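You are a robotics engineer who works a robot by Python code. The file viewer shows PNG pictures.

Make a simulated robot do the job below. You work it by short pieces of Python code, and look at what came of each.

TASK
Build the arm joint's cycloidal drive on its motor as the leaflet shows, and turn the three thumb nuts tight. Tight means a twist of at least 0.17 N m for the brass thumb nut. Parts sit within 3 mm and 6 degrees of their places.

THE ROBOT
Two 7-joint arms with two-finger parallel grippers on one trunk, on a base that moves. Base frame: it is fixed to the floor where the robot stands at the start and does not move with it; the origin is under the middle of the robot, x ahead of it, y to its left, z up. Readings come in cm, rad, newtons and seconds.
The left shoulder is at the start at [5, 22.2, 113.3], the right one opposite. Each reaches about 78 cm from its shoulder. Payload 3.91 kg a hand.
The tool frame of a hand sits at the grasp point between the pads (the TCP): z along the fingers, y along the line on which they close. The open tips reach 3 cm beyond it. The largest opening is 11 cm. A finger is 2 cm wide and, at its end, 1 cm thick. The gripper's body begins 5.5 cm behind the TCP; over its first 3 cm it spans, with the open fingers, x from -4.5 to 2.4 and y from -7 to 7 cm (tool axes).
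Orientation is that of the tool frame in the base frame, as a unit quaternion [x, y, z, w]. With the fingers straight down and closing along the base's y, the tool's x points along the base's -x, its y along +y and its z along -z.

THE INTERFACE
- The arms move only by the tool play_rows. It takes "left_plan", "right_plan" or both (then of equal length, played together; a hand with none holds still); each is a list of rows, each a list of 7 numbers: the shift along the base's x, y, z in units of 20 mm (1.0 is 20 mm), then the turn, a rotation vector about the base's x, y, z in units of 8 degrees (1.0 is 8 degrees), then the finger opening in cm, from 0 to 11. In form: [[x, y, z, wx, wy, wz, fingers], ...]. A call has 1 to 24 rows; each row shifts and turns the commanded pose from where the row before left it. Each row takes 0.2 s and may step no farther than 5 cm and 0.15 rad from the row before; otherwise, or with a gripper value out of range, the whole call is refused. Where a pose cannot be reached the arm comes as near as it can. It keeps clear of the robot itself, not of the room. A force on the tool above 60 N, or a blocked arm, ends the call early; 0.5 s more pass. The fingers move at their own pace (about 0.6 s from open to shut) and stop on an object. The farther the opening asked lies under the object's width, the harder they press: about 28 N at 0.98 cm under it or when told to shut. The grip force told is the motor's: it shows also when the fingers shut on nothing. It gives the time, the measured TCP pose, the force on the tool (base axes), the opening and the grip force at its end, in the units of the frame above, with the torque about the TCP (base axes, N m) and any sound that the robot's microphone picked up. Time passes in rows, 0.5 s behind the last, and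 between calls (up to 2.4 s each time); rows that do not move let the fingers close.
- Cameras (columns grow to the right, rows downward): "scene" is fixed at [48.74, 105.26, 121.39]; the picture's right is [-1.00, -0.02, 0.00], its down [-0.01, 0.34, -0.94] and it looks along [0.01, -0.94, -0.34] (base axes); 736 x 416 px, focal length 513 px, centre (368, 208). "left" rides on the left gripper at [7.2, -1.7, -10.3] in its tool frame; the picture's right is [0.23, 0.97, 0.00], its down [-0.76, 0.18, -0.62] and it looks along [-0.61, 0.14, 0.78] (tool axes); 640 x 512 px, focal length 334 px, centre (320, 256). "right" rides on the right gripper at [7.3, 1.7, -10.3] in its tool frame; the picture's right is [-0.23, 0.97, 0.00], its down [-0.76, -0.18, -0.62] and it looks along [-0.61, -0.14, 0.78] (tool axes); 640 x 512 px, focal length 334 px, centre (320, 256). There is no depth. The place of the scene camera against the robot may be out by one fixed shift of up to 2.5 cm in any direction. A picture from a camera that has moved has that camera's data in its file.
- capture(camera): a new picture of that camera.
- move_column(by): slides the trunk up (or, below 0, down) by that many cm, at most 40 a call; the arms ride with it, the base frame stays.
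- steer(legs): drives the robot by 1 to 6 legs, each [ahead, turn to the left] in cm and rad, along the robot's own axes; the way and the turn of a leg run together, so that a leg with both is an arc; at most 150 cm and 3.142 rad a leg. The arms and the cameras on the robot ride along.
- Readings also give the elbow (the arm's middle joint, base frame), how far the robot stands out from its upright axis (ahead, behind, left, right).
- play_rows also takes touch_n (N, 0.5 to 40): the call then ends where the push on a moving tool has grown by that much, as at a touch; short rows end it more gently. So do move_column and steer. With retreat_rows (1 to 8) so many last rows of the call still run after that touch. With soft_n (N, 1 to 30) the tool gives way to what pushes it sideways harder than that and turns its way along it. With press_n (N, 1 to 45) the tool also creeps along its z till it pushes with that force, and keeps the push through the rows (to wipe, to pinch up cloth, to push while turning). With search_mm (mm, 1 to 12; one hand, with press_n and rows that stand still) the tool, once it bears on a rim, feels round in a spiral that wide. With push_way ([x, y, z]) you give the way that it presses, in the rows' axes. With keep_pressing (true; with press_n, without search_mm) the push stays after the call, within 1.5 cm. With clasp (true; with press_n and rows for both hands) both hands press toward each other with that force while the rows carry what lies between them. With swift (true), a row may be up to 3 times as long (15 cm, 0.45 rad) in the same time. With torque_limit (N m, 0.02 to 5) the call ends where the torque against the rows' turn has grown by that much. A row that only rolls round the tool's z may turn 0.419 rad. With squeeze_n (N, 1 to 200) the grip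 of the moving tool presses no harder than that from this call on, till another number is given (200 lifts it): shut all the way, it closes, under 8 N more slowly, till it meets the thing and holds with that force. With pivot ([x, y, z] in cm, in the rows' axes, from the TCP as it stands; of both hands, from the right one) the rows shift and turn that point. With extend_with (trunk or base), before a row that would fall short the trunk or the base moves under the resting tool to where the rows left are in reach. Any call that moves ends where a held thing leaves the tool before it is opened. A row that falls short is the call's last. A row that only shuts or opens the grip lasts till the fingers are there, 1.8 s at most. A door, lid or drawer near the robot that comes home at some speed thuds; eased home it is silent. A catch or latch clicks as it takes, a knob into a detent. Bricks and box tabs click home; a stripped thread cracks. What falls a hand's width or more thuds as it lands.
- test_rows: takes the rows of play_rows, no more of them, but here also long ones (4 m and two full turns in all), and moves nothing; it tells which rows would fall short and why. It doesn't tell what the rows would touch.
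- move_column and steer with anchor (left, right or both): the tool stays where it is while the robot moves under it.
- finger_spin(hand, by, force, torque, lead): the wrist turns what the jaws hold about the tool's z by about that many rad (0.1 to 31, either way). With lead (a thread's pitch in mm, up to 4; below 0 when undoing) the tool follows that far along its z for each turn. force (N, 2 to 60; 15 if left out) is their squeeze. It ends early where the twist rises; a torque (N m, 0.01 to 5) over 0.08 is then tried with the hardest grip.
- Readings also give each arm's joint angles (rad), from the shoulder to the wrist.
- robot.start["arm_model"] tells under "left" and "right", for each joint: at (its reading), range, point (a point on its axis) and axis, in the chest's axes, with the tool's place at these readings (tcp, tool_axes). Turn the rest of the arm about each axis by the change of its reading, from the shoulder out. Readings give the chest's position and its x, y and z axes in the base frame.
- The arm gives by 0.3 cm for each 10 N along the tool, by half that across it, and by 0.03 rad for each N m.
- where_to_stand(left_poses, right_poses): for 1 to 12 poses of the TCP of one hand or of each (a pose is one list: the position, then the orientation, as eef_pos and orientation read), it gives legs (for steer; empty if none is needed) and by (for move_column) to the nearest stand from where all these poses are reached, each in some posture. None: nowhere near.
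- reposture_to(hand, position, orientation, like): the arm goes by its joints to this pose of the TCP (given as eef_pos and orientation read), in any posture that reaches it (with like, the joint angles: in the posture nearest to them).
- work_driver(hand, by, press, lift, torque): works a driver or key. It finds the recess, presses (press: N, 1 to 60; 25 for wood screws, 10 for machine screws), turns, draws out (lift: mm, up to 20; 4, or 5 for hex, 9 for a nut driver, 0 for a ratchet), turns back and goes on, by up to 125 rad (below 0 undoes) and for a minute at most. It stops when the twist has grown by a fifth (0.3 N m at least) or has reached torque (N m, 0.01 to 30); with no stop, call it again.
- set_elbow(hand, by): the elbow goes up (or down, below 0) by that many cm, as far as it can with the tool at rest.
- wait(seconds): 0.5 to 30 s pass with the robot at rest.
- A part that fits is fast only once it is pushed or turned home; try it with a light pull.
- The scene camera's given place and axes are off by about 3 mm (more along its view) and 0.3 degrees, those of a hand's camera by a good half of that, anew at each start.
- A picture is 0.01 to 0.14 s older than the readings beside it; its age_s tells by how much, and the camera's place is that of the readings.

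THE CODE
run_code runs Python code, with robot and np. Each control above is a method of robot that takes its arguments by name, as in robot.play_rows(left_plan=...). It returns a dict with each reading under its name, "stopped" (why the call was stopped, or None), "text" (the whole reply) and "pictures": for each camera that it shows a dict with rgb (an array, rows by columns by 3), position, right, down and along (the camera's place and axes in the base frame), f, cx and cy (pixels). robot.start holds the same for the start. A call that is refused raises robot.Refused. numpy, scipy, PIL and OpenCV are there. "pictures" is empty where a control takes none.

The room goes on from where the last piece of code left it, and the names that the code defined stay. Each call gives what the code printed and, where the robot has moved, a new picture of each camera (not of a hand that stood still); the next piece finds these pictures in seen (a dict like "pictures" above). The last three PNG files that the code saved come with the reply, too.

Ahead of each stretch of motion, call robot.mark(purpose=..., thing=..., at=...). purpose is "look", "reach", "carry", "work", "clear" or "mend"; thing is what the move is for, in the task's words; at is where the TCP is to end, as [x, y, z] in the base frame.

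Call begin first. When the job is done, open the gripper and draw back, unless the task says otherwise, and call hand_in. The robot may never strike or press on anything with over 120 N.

Request:
begin()

```text
The code runs in /workdir/runs/start0.
clock: 0.0
left_eef_pos: [34.46, 34.19, 116.39]
left_orientation: [-0.001, 1.0, 0.0, 0.001]
left_force: [0.3, -0.2, -0.2]
left_moment: [0.01, -0.02, 0.01]
left_gripper_width: 11.03
left_finger_force: 0.1
left_joint angles: [-0.08, 2.201, 0.429, 1.836, 2.264, -1.67, 0.469]
left_elbow: [8.27, 45.57, 131.09]
right_eef_pos: [34.14, 1.06, 114.62]
right_orientation: [0.002, 1.0, 0.001, 0.0]
right_force: [-0.4, -1.0, 0.8]
right_moment: [0.0, -0.01, 0.03]
right_gripper_width: 11.0
right_finger_force: 0.1
right_joint angles: [1.866, 0.171, -1.203, 1.655, -1.222, 1.944, -1.536]
right_elbow: [33.22, -25.5, 122.77]
trunk travel left (down, up): [-37.5, 10.7]
robot x, y, heading: [0.29, -0.17, -0.001]
stands out: [40.0, 29.3, 53.1, 31.5]
chest position: [0.05, 0.0, 113.36]
chest axes: [[1.0, 0.0, 0.0], [0.0, 1.0, 0.0], [0.0, 0.0, 1.0]]
at 0 s; pictures: scene, right, left
```

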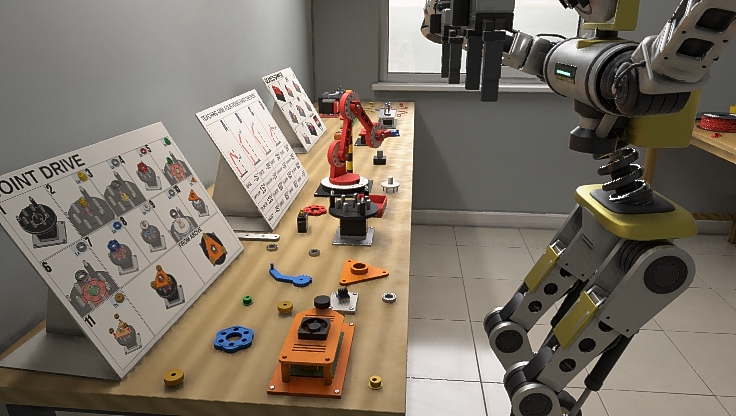

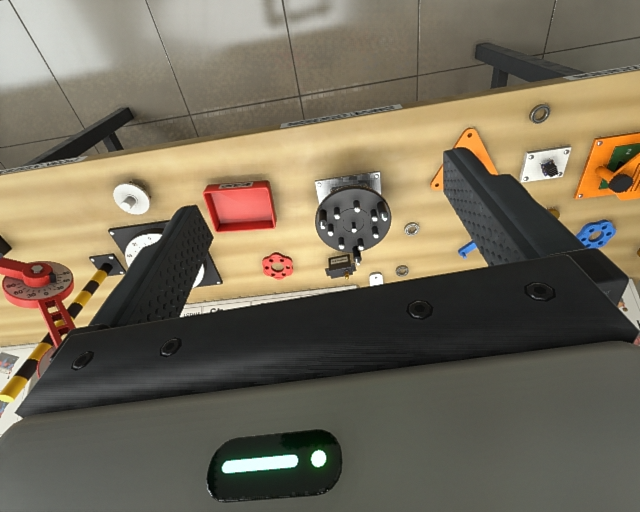

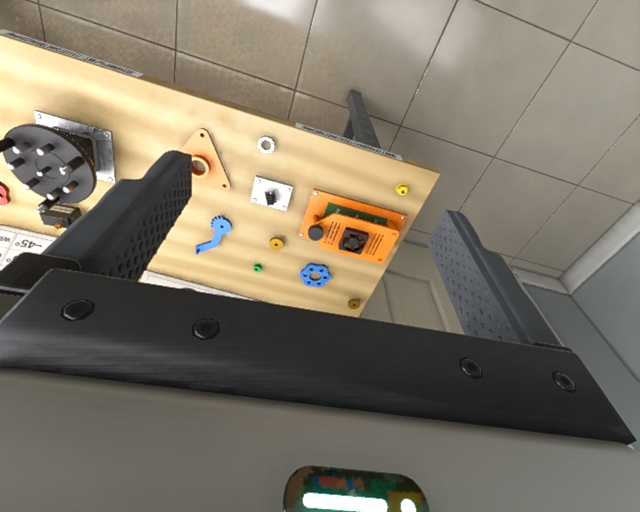

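```python
from PIL import Image
import cv2, os
print(os.getcwd())
print(robot.start.keys())
P=robot.start['pictures']
for k,v in P.items():
    print(k,{a:(b if a!='rgb' else b.shape) for a,b in v.items()})
    Image.fromarray(v['rgb']).save(f's_{k}.png')
def crop(img,box,s,name):
    im=Image.fromarray(img).crop(box); im=im.resize((int(im.width*s),int(im.height*s)),Image.LANCZOS); im.save(name); return im
crop(P['scene']['rgb'],(0,110,260,390),4.5,'a.png')
crop(P['scene']['rgb'],(150,160,430,410),4.5,'b.png')
print(robot.start['arm_model'])
print(robot.start['text'])
```

```text
/workdir/runs/start0
dict_keys(['stopped', 'text', 'clock', 'left_eef_pos', 'left_orientation', 'left_force', 'left_moment', 'left_gripper_width', 'left_finger_force', 'left_joint angles', 'left_elbow', 'right_eef_pos', 'right_orientation', 'right_force', 'right_moment', 'right_gripper_width', 'right_finger_force', 'right_joint angles', 'right_elbow', 'trunk travel left (down, up)', 'robot x, y, heading', 'stands out', 'chest position', 'chest axes', 'pictures', 'arm_model'])
scene {'position': array([ 48.74, 105.26, 121.39]), 'right': array([-0.9999, -0.0157,  0.    ]), 'down': array([-0.0054,  0.3433, -0.9392]), 'along': array([ 0.0147, -0.9391, -0.3433]), 'f': 513.2, 'cx': 368.0, 'cy': 208.0, 'age_s': 0.094, 'rgb': (416, 736, 3)}
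right {'position': array([ 26.81,   2.93, 125.12]), 'right': array([0.2291, 0.9734, 0.0011]), 'down': array([ 0.7603, -0.1796,  0.6243]), 'along': array([ 0.6078, -0.1423, -0.7812]), 'f': 333.5, 'cx': 320.0, 'cy': 256.0, 'age_s': 0.117, 'rgb': (512, 640, 3)}
left {'position': array([ 27.28,  32.58, 126.73]), 'right': array([-2.278e-01,  9.737e-01,  6.000e-04]), 'down': array([0.7601, 0.1775, 0.6252]), 'along': array([ 0.6086,  0.1429, -0.7805]), 'f': 333.5, 'cx': 320.0, 'cy': 256.0, 'age_s': 0.091, 'rgb': (512, 640, 3)}
{'left': {'at': [-0.07959, 2.20051, 0.42935, 1.83678, 2.26282, -1.66993, 0.46932], 'range': [[-1.15192, 2.96706], [-0.40143, 2.56563], [-2.56563, 2.56563], [0.03491, 2.51327], [-2.86234, 2.86234], [-2.00713, 2.00713], [-3.00197, 3.00197]], 'point': [[5.0, 15.78, 0.0], [5.0, 22.22, 0.0], [5.42, 29.44, 5.24], [8.26, 45.79, 17.99], [17.02, 43.08, 20.18], [34.41, 34.29, 22.13], [34.42, 34.29, 16.63]], 'axis': [[0.0, -1.0, 0.0], [0.9968, 0.0, -0.0795], [-0.0468, -0.8082, -0.587], [0.3565, 0.5354, -0.7657], [-0.888, 0.4489, -0.0996], [-0.4511, -0.8925, -0.0007], [-0.001, -0.0003, 1.0]], 'slides': [False, False, False, False, False, False, False], 'tcp': [34.43, 34.3, 3.13], 'tool_axes': [[-1.0, -0.0013, -0.001], [-0.0013, 1.0, 0.0003], [0.001, 0.0003, -1.0]]}, 'right': {'at': [1.86646, 0.17139, -1.20201, 1.65457, -1.22103, 1.94412, -1.53502], 'range': [[-1.15192, 2.96706], [-0.40143, 2.56563], [-2.56563, 2.56563], [0.03491, 2.51327], [-2.86234, 2.86234], [-2.00713, 2.00713], [-3.00197, 3.00197]], 'point': [[5.0, -15.78, 0.0], [5.0, -22.22, 0.0], [13.42, -23.75, 2.56], [33.15, -25.46, 9.33], [34.74, -17.08, 13.33], [34.12, 1.14, 20.5], [34.12, 1.15, 15.0]], 'axis': [[0.0, -1.0, 0.0], [0.2913, 0.0, -0.9566], [0.9426, -0.1706, 0.2871], [-0.3306, -0.3552, 0.8744],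 [-0.0318, 0.9302, 0.3658], [-0.9994, -0.0342, 0.0001], [-0.0001, 0.0012, -1.0]], 'slides': [False, False, False, False, False, False, False], 'tcp': [34.11, 1.16, 1.5], 'tool_axes': [[-1.0, 0.0015, 0.0001], [0.0015, 1.0, 0.0012], [-0.0001, 0.0012, -1.0]]}}
clock: 0.0
left_eef_pos: [34.46, 34.19, 116.39]
left_orientation: [-0.001, 1.0, 0.0, 0.001]
left_force: [0.3, -0.2, -0.2]
left_moment: [0.01, -0.02, 0.01]
left_gripper_width: 11.03
left_finger_force: 0.1
left_joint angles: [-0.08, 2.201, 0.429, 1.836, 2.264, -1.67, 0.469]
left_elbow: [8.27, 45.57, 131.09]
right_eef_pos: [34.14, 1.06, 114.62]
right_orientation: [0.002, 1.0, 0.001, 0.0]
right_force: [-0.4, -1.0, 0.8]
right_moment: [0.0, -0.01, 0.03]
right_gripper_width: 11.0
right_finger_force: 0.1
right_joint angles: [1.866, 0.171, -1.203, 1.655, -1.222, 1.944, -1.536]
right_elbow: [33.22, -25.5, 122.77]
trunk travel left (down, up): [-37.5, 10.7]
robot x, y, heading: [0.29, -0.17, -0.001]
stands out: [40.0, 29.3, 53.1, 31.5]
chest position: [0.05, 0.0, 113.36]
chest axes: [[1.0, 0.0, 0.0], [0.0, 1.0, 0.0], [0.0, 0.0, 1.0]]
at 0 s; pictures: s_left.png, a.png, b.png
```

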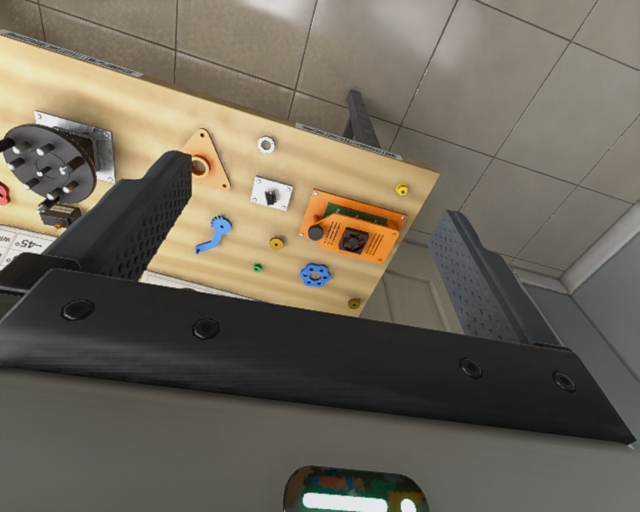

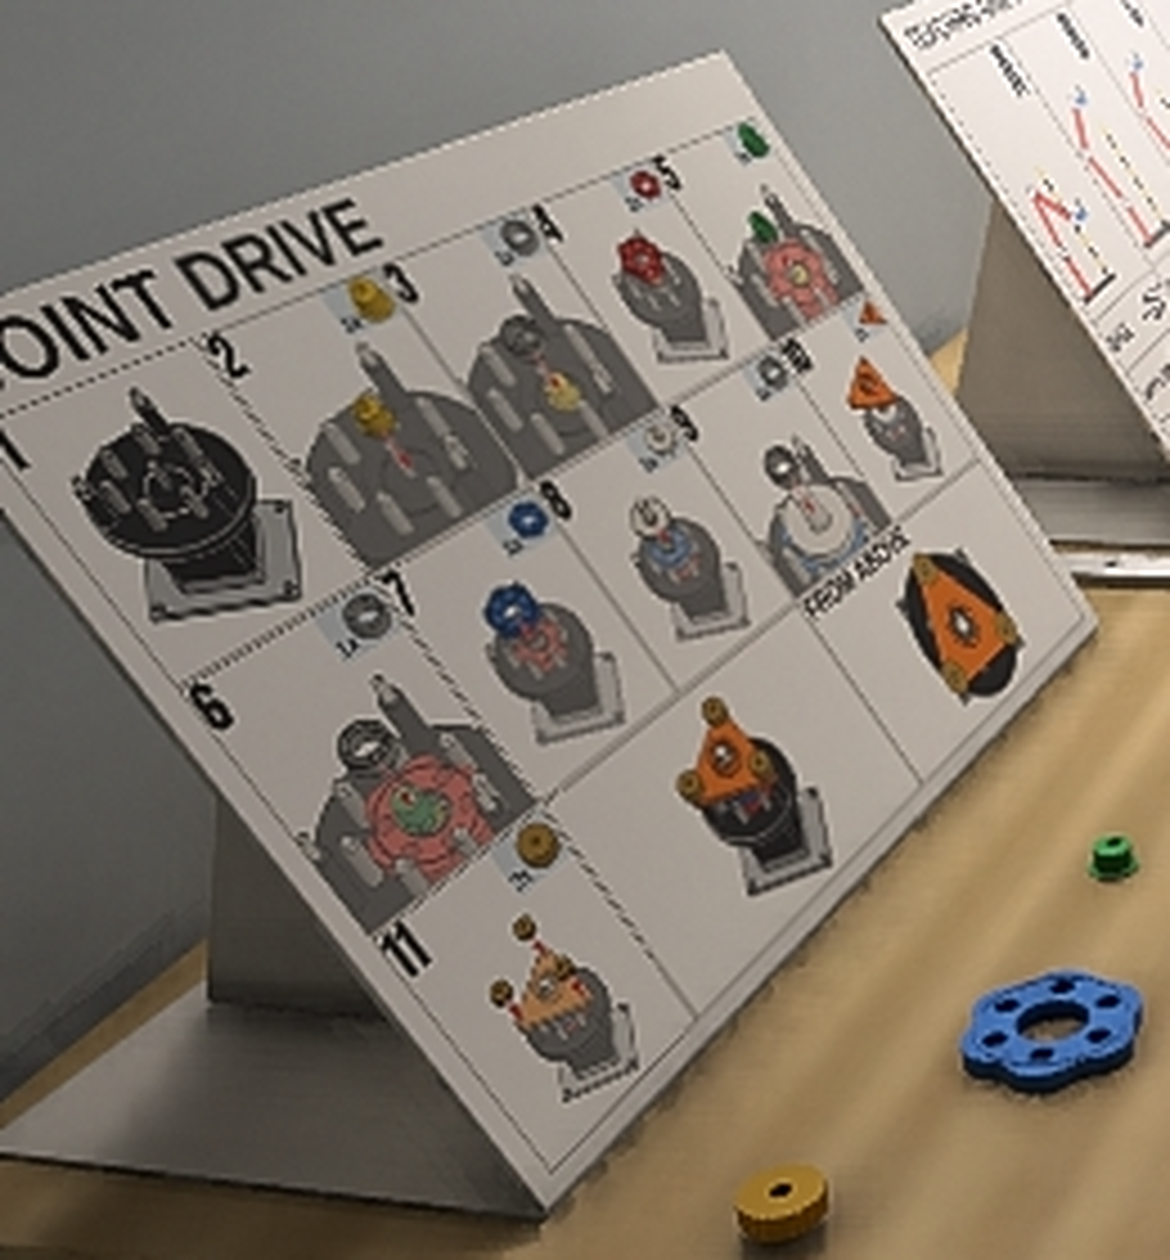

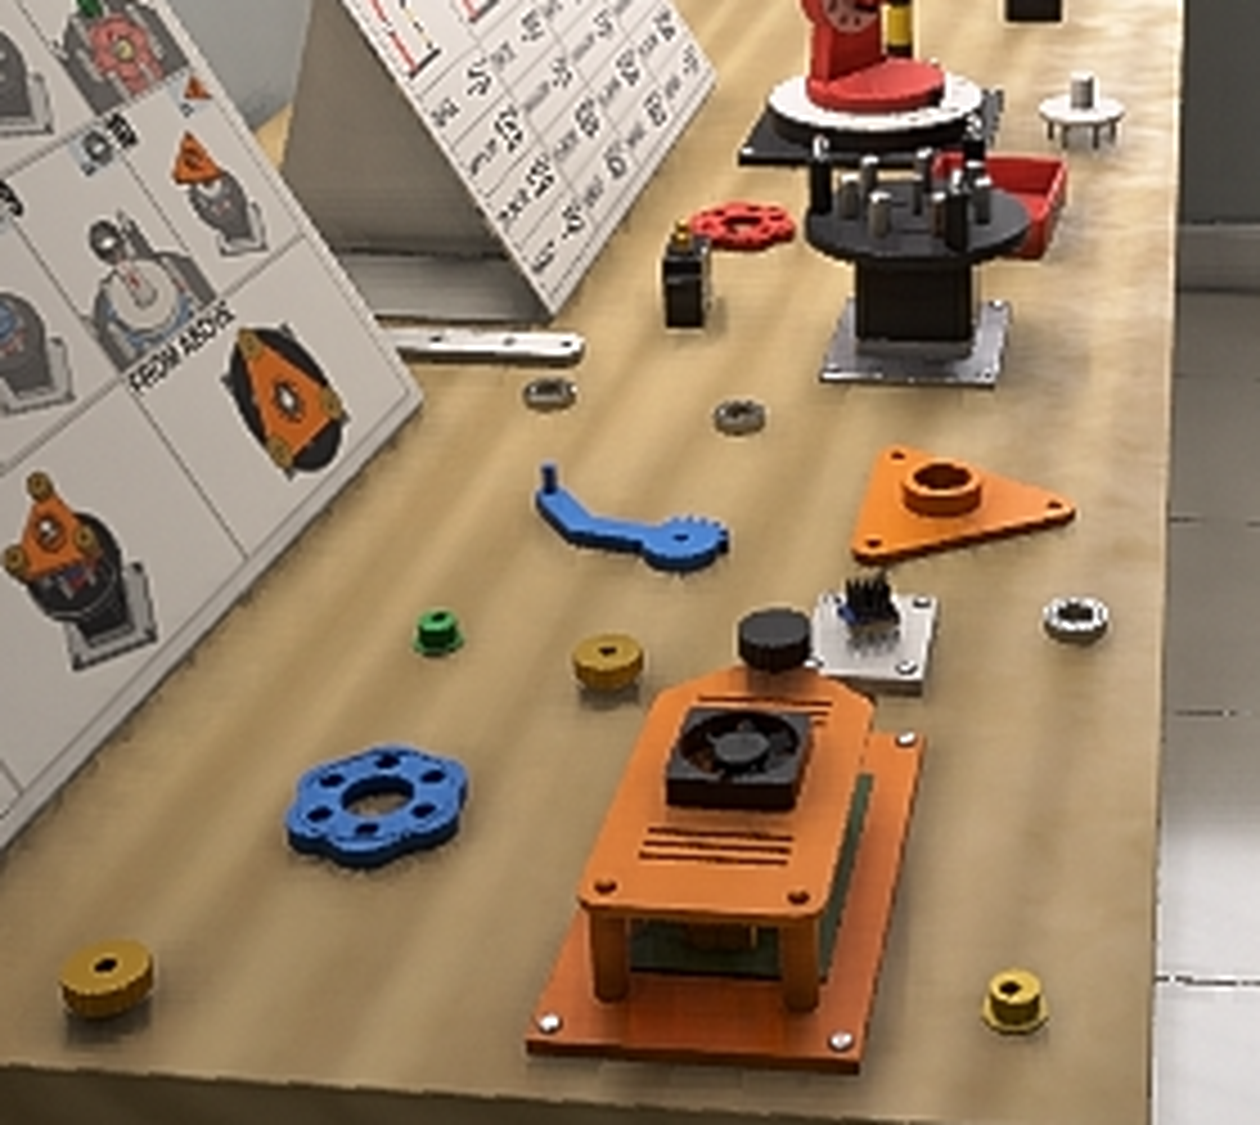

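```python
img=P['scene']['rgb']
# leaflet corners (scene px): TR, BR, BL ; TL is off picture
src=np.float32([[161,121],[244,249],[121,380],[-42,190]])
dst=np.float32([[1500,0],[1500,1050],[0,1050],[0,0]])
H=cv2.getPerspectiveTransform(src,dst)
Image.fromarray(cv2.warpPerspective(img,H,(1500,1050),flags=cv2.INTER_CUBIC)).save('a.png')
crop(P['right']['rgb'],(90,90,640,320),2.8,'b.png')
crop(P['left']['rgb'],(0,90,450,330),3.2,'c.png')
```

```text
at 0 s; pictures: a.png, b.png, c.png
```

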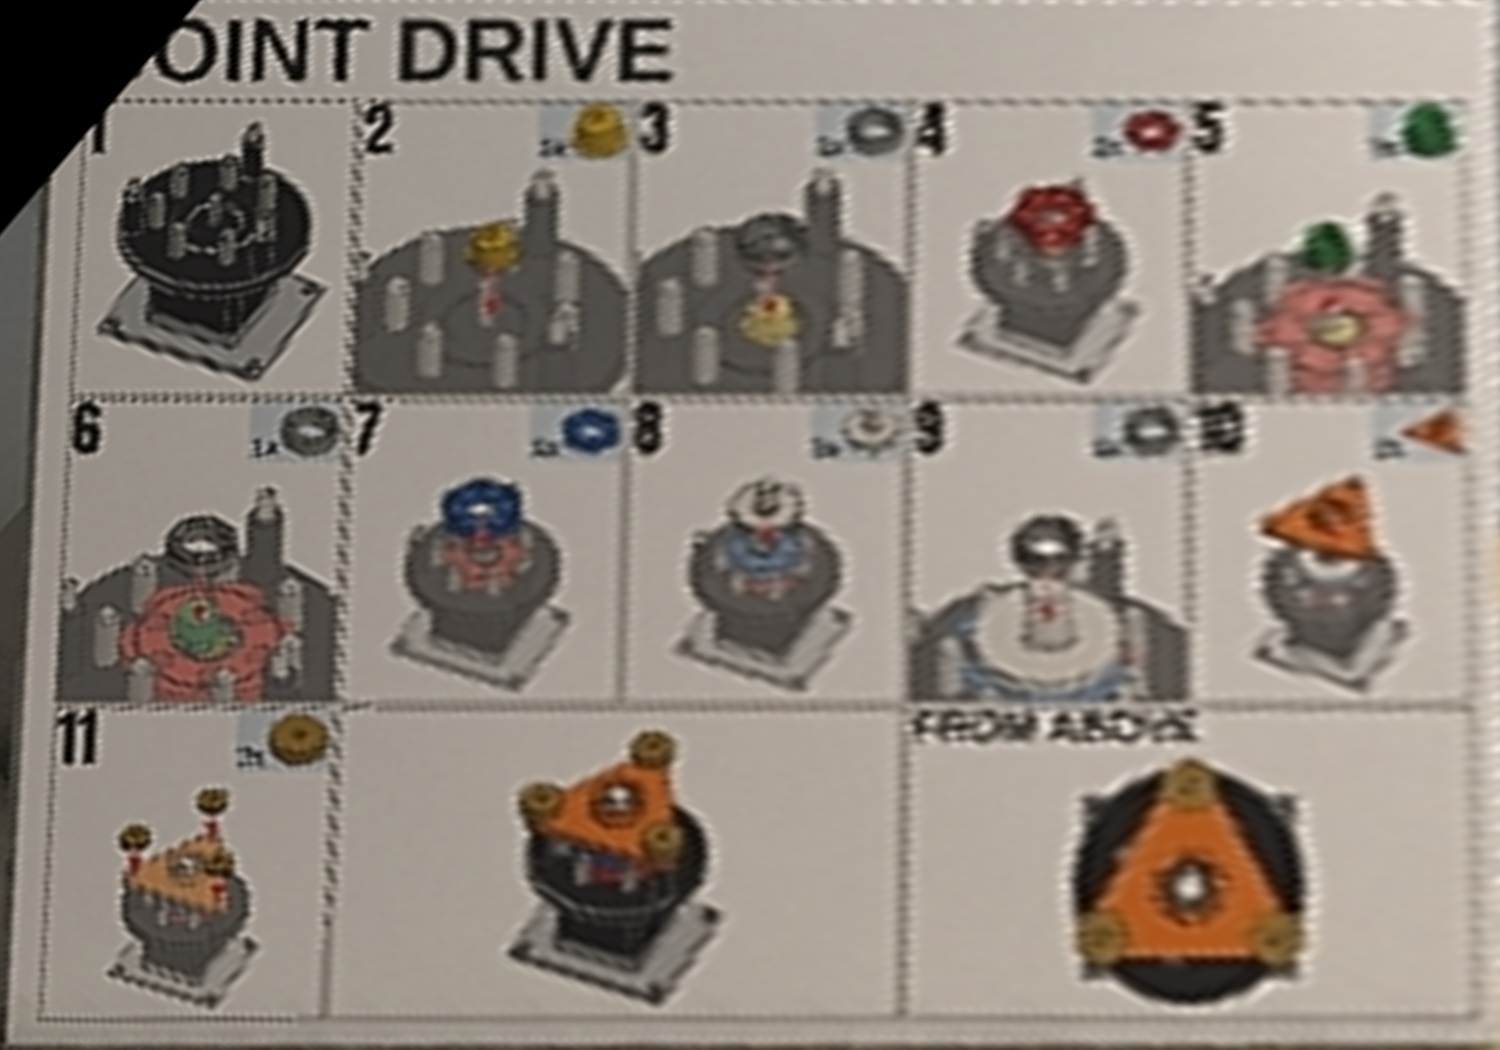

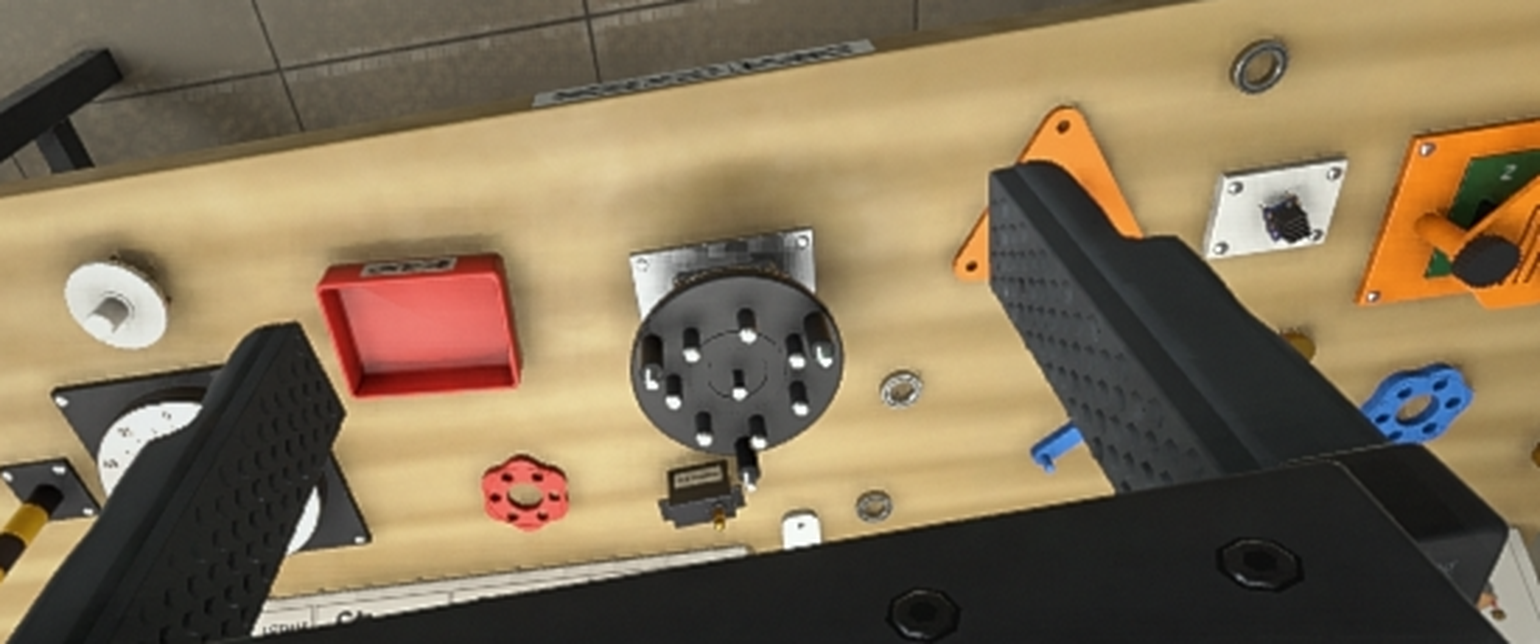

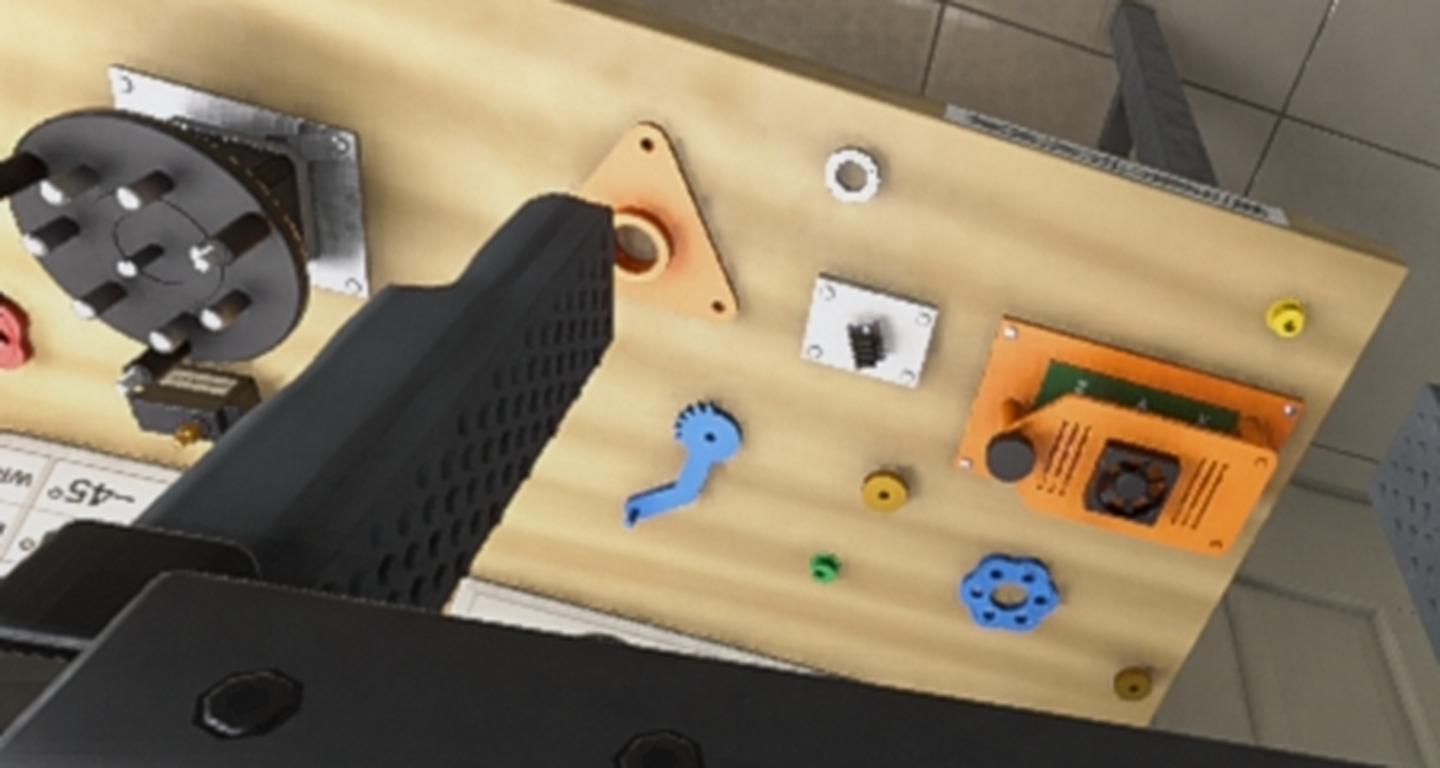

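```python
def ray(c,u,v):
    d=np.array(c['along'])+(u-c['cx'])/c['f']*np.array(c['right'])+(v-c['cy'])/c['f']*np.array(c['down'])
    return np.array(c['position'],float), d/np.linalg.norm(d)
def proj(c,p):
    d=np.asarray(p,float)-np.array(c['position']); z=d@np.array(c['along'])
    return np.stack([c['cx']+c['f']*(d@np.array(c['right']))/z, c['cy']+c['f']*(d@np.array(c['down']))/z],-1)
def onz(c,u,v,z):
    o,d=ray(c,u,v); return o+d*(z-o[2])/d[2]
def tri(obs):
    A=np.zeros((3,3));b=np.zeros(3)
    for c,u,v in obs:
        o,d=ray(c,u,v); M=np.eye(3)-np.outer(d,d); A+=M;b+=M@o
    p=np.linalg.solve(A,b)
    return p,[np.round(proj(c,p)-[u,v],1) for c,u,v in obs]
S,L,R=P['scene'],P['left'],P['right']
fs=lambda x,y:(S,150+x/4.5,160+y/4.5)
fr=lambda x,y:(R,90+x/2.8,90+y/2.8)
fl=lambda x,y:(L,x/3.2,90+y/3.2)
np.set_printoptions(precision=2,suppress=True,linewidth=150)
T={'bear3':[fr(1260,66),fl(853,175),fs(1076,612)],
'coverhole':[fr(1063,127),fl(647,144),fs(1056,505)],
'blue':[fr(1417,405),fl(1009,593),fs(378,795)],
'shaft':[fr(739,393),fl(127,268)],
'plateC':[fr(803,241),fl(341,144)],
'drvscrew':[fr(1334,173),fl(923,319),fs(906,666)],
'nut1':[fl(885,493),fs(608,652)],
'nut2':[fl(1133,686),fs(106,965)],
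'yellow':[fl(1290,322),fs(1014,986)],
'green':[fl(825,571),fs(438,620)],
'red':[fr(525,495),fs(742,220)],
'bearA':[fr(901,389),fs(740,412)],
'bearB':[fr(874,507),fs(550,388)],
'hub':[fr(103,322),fs(1082,77)],
}
for k,o in T.items():
    print(k,*tri(o), tri(o[:2])[0])
crop(S['rgb'],(290,70,430,220),8,'a.png')
crop(R['rgb'],(0,150,220,420),4,'b.png')
```

```text
bear3 [46.48 29.02 77.79] [array([0.1, 0.2]), array([ 0.3, -1.1]), array([-0.6, -0.3])] [46.54 29.01 77.79]
coverhole [47.22 19.81 77.67] [array([-0.5, -0.8]), array([ 1.1, -1. ]), array([-1.3, -1. ])] [47.22 19.75 78.02]
blue [69.59 41.6  78.22] [array([ 0.6, -0.2]), array([ 0.2, -1.7]), array([-2. , -1.4])] [69.91 41.68 78.12]
shaft [53.66  1.55 86.35] [array([0. , 0.4]), array([ 0.1, -0.5])] [53.66  1.55 86.35]
plateC [50.34  6.29 78.07] [array([-0. ,  0.3]), array([ 0. , -0.3])] [50.34  6.29 78.07]
drvscrew [52.76 33.43 78.15] [array([ 0.2, -0.3]), array([ 0.4, -1.3]), array([-1.3, -0.7])] [52.87 33.41 78.19]
nut1 [63.47 33.23 78.62] [array([ 0.7, -1.8]), array([-1.7, -1.4])] [63.47 33.23 78.62]
nut2 [74.83 51.09 79.01] [array([ 0.7, -1.9]), array([-2.4, -2.2])] [74.83 51.09 79.01]
yellow [48.72 51.33 78.51] [array([ 0.2, -0.4]), array([-0.5, -0.3])] [48.72 51.33 78.51]
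green [70.2  30.61 78.37] [array([ 0.7, -1.7]), array([-1.6, -1.5])] [70.2  30.61 78.37]
red [ 63.99 -13.9   77.73] [array([-0.1, -1.6]), array([-0.9, -0.8])] [ 63.99 -13.9   77.73]
bearA [61.26 10.95 77.64] [array([-0.1, -1.6]), array([-1. , -0.8])] [61.26 10.95 77.64]
bearB [70.31  8.57 77.76] [array([-0.1, -1.8]), array([-1.2, -1.1])] [70.31  8.57 77.76]
hub [ 44.8  -31.35  80.69] [array([-0.2, -1.1]), array([-0.5, -0.3])] [ 44.8  -31.35  80.69]
at 0 s; pictures: a.png, b.png
```

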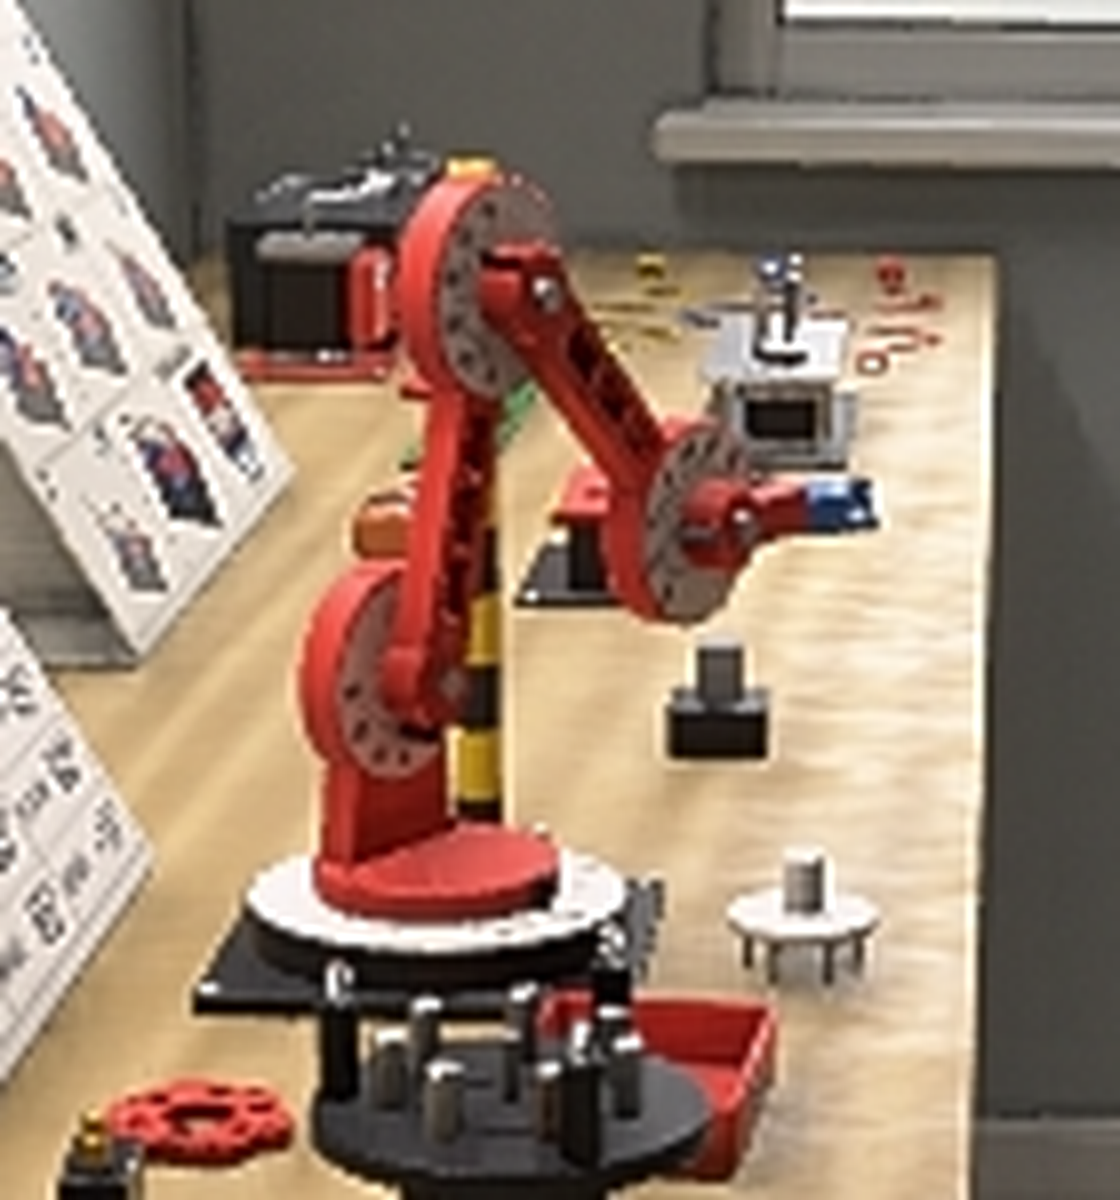

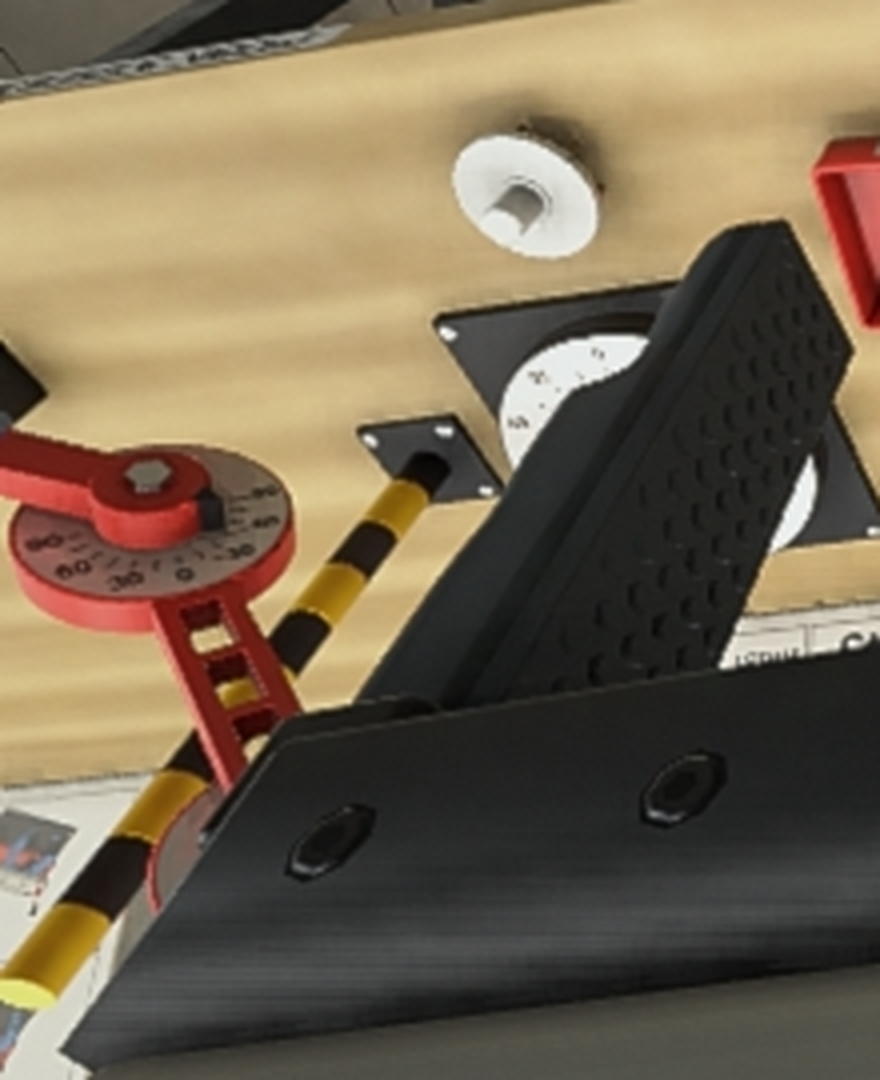

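```python
from scipy.spatial.transform import Rotation as Rot
Q0=[0,1,0,0]
def qyaw(deg): return list((Rot.from_euler('z',deg,degrees=True)*Rot.from_quat(Q0)).as_quat())
lp=[[48.7,51.3,80.4]+Q0,[70.2,30.6,80.4]+Q0,[69.6,41.6,80.4]+Q0,[74.8,51.1,80.4]+Q0,[53.7,1.5,88]+Q0,[53.7,1.5,97]+Q0,[46.5,29,80.4]+Q0]
rp=[[64,-13.9,80.4]+Q0,[44.8,-31.4,82]+Q0,[70.3,8.6,80.4]+Q0,[53.7,1.5,88]+Q0,[53.7,1.5,97]+Q0]
r=robot.where_to_stand(left_poses=lp,right_poses=rp); print(r['text'])
r=robot.where_to_stand(left_poses=lp[:3]+lp[4:],right_poses=rp); print(r['text'])
# obstacles
fa=lambda x,y:(S,290+x/8,70+y/8)
fb=lambda x,y:(R,x/4,150+y/4)
print('wrist bolt',tri([fa(742,522),fb(147,475)]))
print('post base',onz(R,425/4,150+470/4,77.5))
print('edge',[onz(R,u,v,77.2) for u,v in [(90,160),(500,90)]],[onz(L,u,v,77.2) for u,v in [(180,92),(439,173),(359,315)]])
print('leaflet bottom',onz(S,121,380,77.2),onz(S,244,251,77.2),onz(S,273,230,77.2),onz(S,308,178,77.2))
print('knob',tri([fl(1010,457),fs(775,625)]),'fan',tri([fl(1130,483),fs(740,745)]))
print('servo',tri([fr(719,523),fs(681,228),fl(185,437)]))
for n,(c,u,v,w) in dict(b3=(S,1076,612,66),bA=(S,740,412,52),bB=(S,550,388,52)).items():
    p=onz(S,150+u/4.5,160+v/4.5,77.7); print(n,w/4.5*((p-S['position'])@S['along'])/S['f'])
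```

```text
legs: [[0.0, 0.588], [27.04, 0.0], [0.0, -0.588]]
by: 10.0
legs: [[0.0, 0.588], [27.04, 0.0], [0.0, -0.588]]
by: 10.0
wrist bolt (array([ 46.92, -41.75,  90.26]), [array([-0.5, -0.5]), array([-0.1, -1.5])])
post base [ 57.32 -45.44  77.5 ]
edge [array([ 38.32, -35.04,  77.2 ]), array([42.31, 23.68, 77.2 ])] [array([42.32, 16.51, 77.2 ]), array([45.18, 56.19, 77.2 ]), array([80.26, 53.89, 77.2 ])]
leaflet bottom [81.92 50.43 77.2 ] [75.53 10.33 77.2 ] [71.73 -0.9  77.2 ] [ 68.95 -41.43  77.2 ]
knob (array([56.71, 38.87, 82.95]), [array([ 0.6, -1.3]), array([-1.2, -0.9])]) fan (array([57.16, 45.26, 82.52]), [array([ 0.6, -1.3]), array([-1.4, -1. ])])
servo (array([65.54, -1.39, 82.04]), [array([-0.1, -1.6]), array([-1.5, -1.5]), array([ 0.6, -1.1])])
b3 2.4756291380076045
bA 2.3255339726977695
bB 2.380452469928356
at 0 s; pictures: scene
```

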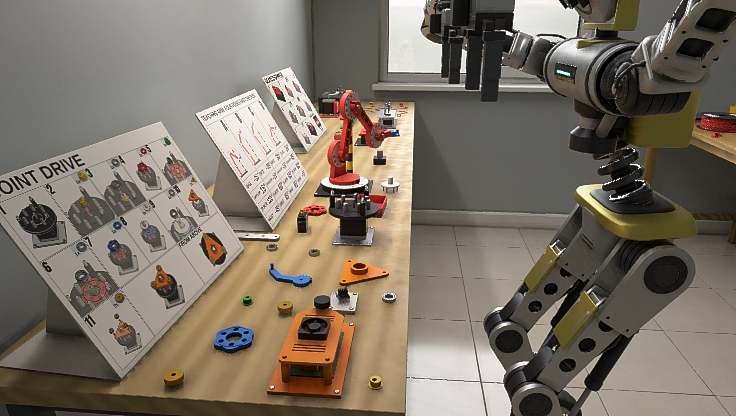

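```python
def ony(c,u,v,y):
    o,d=ray(c,u,v); return o+d*(y-o[1])/d[1]
for u,v,y in [(575,190,-12),(570,215,-10),(530,275,-10),(486,320,-10),(620,240,12),(590,290,12),(505,380,12),(545,55,0),(570,135,0)]:
    print((u,v),ony(S,u,v,y))
AM=robot.start['arm_model']
def fk(h,q):
    m=AM[h]; Rm=np.eye(3); t=np.zeros(3); pts=[]
    for i in range(7):
        a=np.array(m['axis'][i]);a/=np.linalg.norm(a); p=np.array(m['point'][i])
        pts.append(Rm@p+t)
        Ri=Rot.from_rotvec(a*(q[i]-m['at'][i])).as_matrix()
        t=Rm@(p-Ri@p)+t; Rm=Rm@Ri
    return Rm@np.array(m['tcp'])+t, Rm@np.array(m['tool_axes']).T, pts
from scipy.optimize import least_squares
def ik(h,pos,quat,chest,q0=None,marg=0.03):
    m=AM[h]; q0=np.array(m['at']) if q0 is None else np.array(q0); rg=np.array(m['range'])
    Rt=Rot.from_quat(quat).as_matrix()
    def f(q):
        p,Rm,_=fk(h,q); return np.r_[p+chest-pos,20*Rot.from_matrix(Rm@Rt.T).as_rotvec(),0.05*(q-q0)]
    s=least_squares(f,np.clip(q0,rg[:,0]+marg+1e-3,rg[:,1]-marg-1e-3),bounds=(rg[:,0]+marg,rg[:,1]-marg))
    return s.x,np.linalg.norm(s.fun[:6]),fk(h,s.x)[2][3]+chest
for ch in [(18,0,113.4),(22,0,113.4),(20,7,113.4)]:
    print(ch)
    for h,ps in (('left',lp),('right',rp)):
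        for p in ps:
            q,e,el=ik(h,np.array(p[:3]),p[3:],np.array(ch)); print(' ',h,p[:3],q,round(e,2),el)
```

```text
(575, 190) [  1.17 -12.    83.38]
(570, 215) [  2.3  -10.    77.75]
(530, 275) [ 10.08 -10.    61.67]
(486, 320) [ 20.   -10.    48.57]
(620, 240) [ 0.71 12.   80.89]
(590, 290) [ 4.92 12.   69.75]
(505, 380) [20.14 12.   47.29]
(545, 55) [ 15.7    0.   115.03]
(570, 135) [ 8.71  0.   99.19]
(18, 0, 113.4)
  left [48.7, 51.3, 80.4] [-0.37  1.8  -0.34  1.72  1.72 -0.84  0.09] 0.0 [ 26.91  51.38 118.34]
  left [70.2, 30.6, 80.4] [-1.12  2.54  0.36  1.52  2.17 -0.63  0.41] 4.53 [ 46.21  38.6  122.5 ]
  left [69.6, 41.6, 80.4] [-1.12  2.54  0.12  1.34  2.56 -0.62 -0.05] 3.45 [ 46.02  38.99 122.28]
  left [74.8, 51.1, 80.4] [-1.12  2.5   0.    1.16  2.77 -0.6  -0.32] 8.13 [ 45.42  39.93 121.98]
  left [53.7, 1.5, 88] [-1.12  2.54  0.94  2.2   1.65 -0.82  1.47] 9.16 [ 46.38  37.85 123.35]
  left [53.7, 1.5, 97] [-1.12  2.54  1.22  2.15  1.82 -1.09  1.44] 6.59 [ 46.3   37.64 123.85]
  left [46.5, 29, 80.4] [-1.09  2.05  0.4   2.28  1.21 -0.88  1.18] 0.0 [ 36.52  48.35 118.35]
  right [64, -13.9, 80.4] [ 1.31  0.58 -1.66  1.58 -1.8   1.34 -2.11] 0.0 [ 48.04 -36.88 106.46]
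  right [44.8, -31.4, 82] [ 1.26  1.48 -1.79  2.33 -1.97  1.22 -2.22] 0.0 [ 27.24 -51.7  111.6 ]
  right [70.3, 8.6, 80.4] [ 1.31 -0.36 -1.68  0.41 -1.66  1.34 -2.35] 0.0 [ 49.16  -9.86 106.13]
  right [53.7, 1.5, 88] [ 1.41  0.24 -1.62  1.81 -1.74  1.52 -1.56] 0.0 [ 52.03 -27.26 108.71]
  right [53.7, 1.5, 97] [ 1.56  0.23 -1.47  1.83 -1.56  1.67 -1.55] 0.0 [ 52.41 -27.2  113.21]
(22, 0, 113.4)
  left [48.7, 51.3, 80.4] [-0.26  1.93 -0.63  1.83  1.81 -0.64  0.06] 0.0 [ 30.98  50.45 122.17]
  left [70.2, 30.6, 80.4] [-1.12  2.54  0.34  1.59  2.13 -0.63  0.48] 2.31 [ 50.2   38.63 122.48]
  left [69.6, 41.6, 80.4] [-1.12  2.54  0.07  1.39  2.59 -0.61 -0.07] 1.17 [ 49.98  39.06 122.25]
  left [74.8, 51.1, 80.4] [-1.12  2.46  0.    1.19  2.73 -0.63 -0.33] 5.7 [ 48.74  40.91 121.65]
  left [53.7, 1.5, 88] [-1.12  2.54  0.95  2.29  1.61 -0.82  1.57] 8.74 [ 50.38  37.84 123.37]
  left [53.7, 1.5, 97] [-1.12  2.54  1.25  2.25  1.81 -1.1   1.55] 6.16 [ 50.29  37.62 123.9 ]
  left [46.5, 29, 80.4] [-0.18  1.23 -0.33  2.4   0.96 -1.5   0.88] 0.0 [ 27.01  50.04 102.64]
  right [64, -13.9, 80.4] [ 1.29  0.65 -1.68  1.76 -1.84  1.34 -1.99] 0.0 [ 50.9  -38.64 106.4 ]
  right [44.8, -31.4, 82] [ 1.23  1.59 -1.84  2.45 -2.06  1.2  -2.18] 0.0 [ 28.15 -52.01 112.43]
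  right [70.3, 8.6, 80.4] [ 1.32 -0.18 -1.7   0.85 -1.7   1.35 -2.08] 0.0 [ 54.97 -14.94 106.02]
  right [53.7, 1.5, 88] [ 1.4   0.24 -1.63  1.95 -1.76  1.54 -1.42] 0.0 [ 55.96 -27.25 108.3 ]
  right [53.7, 1.5, 97] [ 1.55  0.23 -1.47  1.97 -1.55  1.67 -1.41] 0.0 [ 56.43 -27.09 113.11]
(20, 7, 113.4)
  left [48.7, 51.3, 80.4] [-0.35  1.85 -0.38  1.99  1.52 -0.79  0.43] 0.0 [ 29.28  58.07 119.66]
  left [70.2, 30.6, 80.4] [-1.12  2.54  0.48  1.68  1.97 -0.63  0.7 ] 5.33 [ 48.28  45.42 122.64]
  left [69.6, 41.6, 80.4] [-1.12  2.54  0.26  1.49  2.29 -0.62  0.28] 2.43 [ 48.14  45.75 122.4 ]
  left [74.8, 51.1, 80.4] [-1.12  2.54  0.09  1.27  2.63 -0.61 -0.13] 5.62 [ 47.99  46.03 122.27]
  left [53.7, 1.5, 88] [-1.12  2.54  1.    2.26  1.63 -0.73  1.55] 14.05 [ 48.37  44.8  123.45]
  left [53.7, 1.5, 97] [-1.12  2.54  1.24  2.22  1.81 -0.95  1.53] 11.54 [ 48.29  44.62 123.9 ]
  left [46.5, 29, 80.4] [-1.12  2.49  0.36  2.37  1.08 -0.69  1.73] 0.0 [ 47.51  46.72 122.16]
  right [64, -13.9, 80.4] [ 1.29  0.8  -1.66  1.71 -1.81  1.31 -2.2 ] 0.0 [ 46.21 -35.25 107.16]
  right [44.8, -31.4, 82] [ 1.28  1.71 -1.82  2.27 -1.9   1.14 -2.52] 0.0 [ 22.65 -44.96 113.59]
  right [70.3, 8.6, 80.4] [ 1.33  0.03 -1.68  1.02 -1.72  1.35 -2.12] 0.0 [ 53.9  -14.19 106.06]
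  right [53.7, 1.5, 88] [ 1.39  0.48 -1.61  2.05 -1.77  1.54 -1.57] 0.0 [ 51.82 -27.27 108.33]
  right [53.7, 1.5, 97] [ 1.53  0.48 -1.43  2.07 -1.55  1.69 -1.55] 0.0 [ 52.34 -27.12 112.48]
at 0 s; pictures: none, as the robot has not moved
```

```python
print('feet',onz(R,480,52,2),onz(R,130,112,2),onz(L,355,95,2))
print('t-elbow top',ony(S,349,90,-33),'base',tri([(S,345,184),(R,163,257)])[0])
o,d=ray(R,7,398); t=(-45.4-o[1])/d[1]; print('post top',o+t*d)
qL=np.array([1.4,0.5,1.5,1.9,1.7,-1.4,1.5]); qR=np.array([1.2,0.9,-1.1,1.9,-1.8,1.4,-1.5])
rp2=[[64,-13.9,80.4]+Q0,[44.8,-31.4,82.5]+qyaw(-45),[70.3,8.6,80.4]+Q0,[53.7,1.5,88]+Q0,[53.7,1.5,97]+Q0]
for ch in [(22,0,113.4),(23,0,118.4)]:
    print(ch)
    for h,ps,q0 in (('left',lp,qL),('right',rp2,qR)):
        for p in ps:
            q,e,el=ik(h,np.array(p[:3]),p[3:],np.array(ch),q0); print(' ',h,p[:3],q,round(e,2),el)
```

```text
feet [53.57 48.95  2.  ] [ 44.26 -69.59   2.  ] [52.38 50.95  2.  ]
t-elbow top [ 55.94 -33.   104.08] base [ 57.38 -33.6   77.79]
post top [ 57.39 -45.4  103.08]
(22, 0, 113.4)
  left [48.7, 51.3, 80.4] [-0.43  0.85  0.57  1.83  0.95 -1.75 -0.16] 0.0 [20.74 45.26 95.52]
  left [70.2, 30.6, 80.4] [ 0.61  0.59 -0.45  1.47  0.75 -1.82  0.32] 0.0 [42.9  38.07 93.75]
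  left [69.6, 41.6, 80.4] [ 0.58  0.72 -0.29  1.31  0.77 -1.76  0.04] 0.0 [41.03 41.32 95.29]
  left [74.8, 51.1, 80.4] [ 0.99  0.59 -0.17  0.53  0.46 -1.57 -0.42] 0.0 [ 48.89  38.51 101.35]
  left [53.7, 1.5, 88] [ 0.93  0.27 -1.18  2.03  1.06 -1.98  1.53] 0.0 [50.84 28.24 96.52]
  left [53.7, 1.5, 97] [ 1.25  0.26 -1.18  2.05  1.42 -1.98  1.69] 0.0 [ 54.98  28.11 104.9 ]
  left [46.5, 29, 80.4] [-0.3   0.99 -0.12  2.4   0.87 -1.7   0.73] 0.0 [24.06 47.   97.06]
  right [64, -13.9, 80.4] [ 1.11  0.65 -1.45  1.76 -1.96  1.49 -2.04] 0.0 [ 49.45 -38.62 102.59]
  right [44.8, -31.4, 82.5] [ 0.86  1.6  -1.45  2.46 -2.04  1.2  -1.4 ] 0.0 [ 28.07 -52.03 112.8 ]
  right [70.3, 8.6, 80.4] [ 1.21 -0.18 -1.46  0.85 -1.96  1.46 -2.11] 0.0 [ 54.1  -14.97 103.25]
  right [53.7, 1.5, 88] [ 1.24  0.23 -1.48  1.95 -1.87  1.7  -1.46] 0.0 [ 54.84 -27.17 103.9 ]
  right [53.7, 1.5, 97] [ 1.42  0.21 -1.35  1.97 -1.63  1.8  -1.41] 0.0 [ 56.27 -26.51 109.51]
(23, 0, 118.4)
  left [48.7, 51.3, 80.4] [-0.46  0.81  0.49  1.76  0.9  -1.6  -0.19] 0.0 [20.67 44.41 99.86]
  left [70.2, 30.6, 80.4] [ 0.52  0.56 -0.44  1.42  0.69 -1.71  0.28] 0.0 [42.25 37.42 97.05]
  left [69.6, 41.6, 80.4] [ 0.49  0.68 -0.27  1.26  0.72 -1.65  0.01] 0.0 [40.77 40.5  98.58]
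  left [74.8, 51.1, 80.4] [ 0.96  0.55 -0.11  0.4   0.41 -1.43 -0.47] 0.0 [ 49.96  37.66 105.39]
  left [53.7, 1.5, 88] [ 0.72  0.25 -1.15  2.    0.83 -1.98  1.41] 0.0 [47.84 27.88 96.86]
  left [53.7, 1.5, 97] [ 1.08  0.27 -1.21  2.08  1.24 -1.98  1.65] 0.0 [ 54.07  28.27 105.22]
  left [46.5, 29, 80.4] [-0.37  0.95 -0.2   2.31  0.73 -1.56  0.69] 0.0 [ 23.38  46.18 101.24]
  right [64, -13.9, 80.4] [ 1.03  0.63 -1.5   1.71 -2.04  1.39 -2.04] 0.0 [ 49.7  -38.19 105.59]
  right [44.8, -31.4, 82.5] [ 0.74  1.52 -1.53  2.38 -2.22  1.09 -1.34] 0.0 [ 30.4  -51.85 115.91]
  right [70.3, 8.6, 80.4] [ 1.12 -0.2  -1.5   0.78 -2.    1.37 -2.13] 0.0 [ 53.89 -14.23 105.91]
  right [53.7, 1.5, 88] [ 1.13  0.24 -1.55  1.92 -2.    1.64 -1.48] 0.0 [ 54.62 -27.33 105.94]
  right [53.7, 1.5, 97] [ 1.31  0.22 -1.43  2.   -1.76  1.75 -1.4 ] 0.0 [ 56.59 -26.82 111.21]
at 0 s; pictures: none, as the robot has not moved
```

```python
LOG=[]
def show(r,keys=('left','right')):
    global ST
    ST=r; LOG.append(r)
    print('t',r['clock'],'stopped:',r['stopped'])
    for h in keys:
        if h+'_eef_pos' in r:
            Rm=Rot.from_quat(r[h+'_orientation'])*Rot.from_quat(Q0).inv()
            print(h,r[h+'_eef_pos'],'rot',Rm.as_euler('xyz',degrees=True),'F',r[h+'_force'],'M',r[h+'_moment'],'w',r[h+'_gripper_width'],'gf',r[h+'_finger_force'],'el',r[h+'_elbow'],'q',r[h+'_joint angles'])
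robot.mark(purpose='reach',thing='yellow cam',at=[48.7,51.3,80.4])
r=robot.steer(legs=[[22,0]]); print(r['text']); ST=r
```

```text
clock: 1.9
left_eef_pos: [56.21, 34.29, 116.33]
left_orientation: [-0.001, 1.0, 0.0, 0.0]
left_force: [-0.5, 0.3, -0.8]
left_moment: [0.0, -0.02, 0.01]
left_gripper_width: 11.03
left_finger_force: 0.1
left_joint angles: [-0.08, 2.201, 0.429, 1.836, 2.262, -1.67, 0.469]
left_elbow: [30.09, 45.64, 131.33]
right_eef_pos: [55.97, 1.23, 114.79]
right_orientation: [0.002, 1.0, 0.001, 0.0]
right_force: [-0.8, -0.4, 0.5]
right_moment: [0.02, 0.03, 0.01]
right_gripper_width: 11.0
right_finger_force: 0.0
right_joint angles: [1.866, 0.171, -1.203, 1.655, -1.222, 1.944, -1.534]
right_elbow: [55.34, -25.32, 122.59]
trunk travel left (down, up): [-37.5, 10.7]
robot x, y, heading: [22.23, 0.02, 0.001]
stands out: [40.0, 29.3, 53.1, 31.4]
chest position: [21.94, 0.06, 113.24]
chest axes: [[1.0, 0.0, -0.0003], [0.0, 1.0, 0.0], [0.0003, 0.0, 1.0]]
at 2 s; pictures: scene, right, left
```

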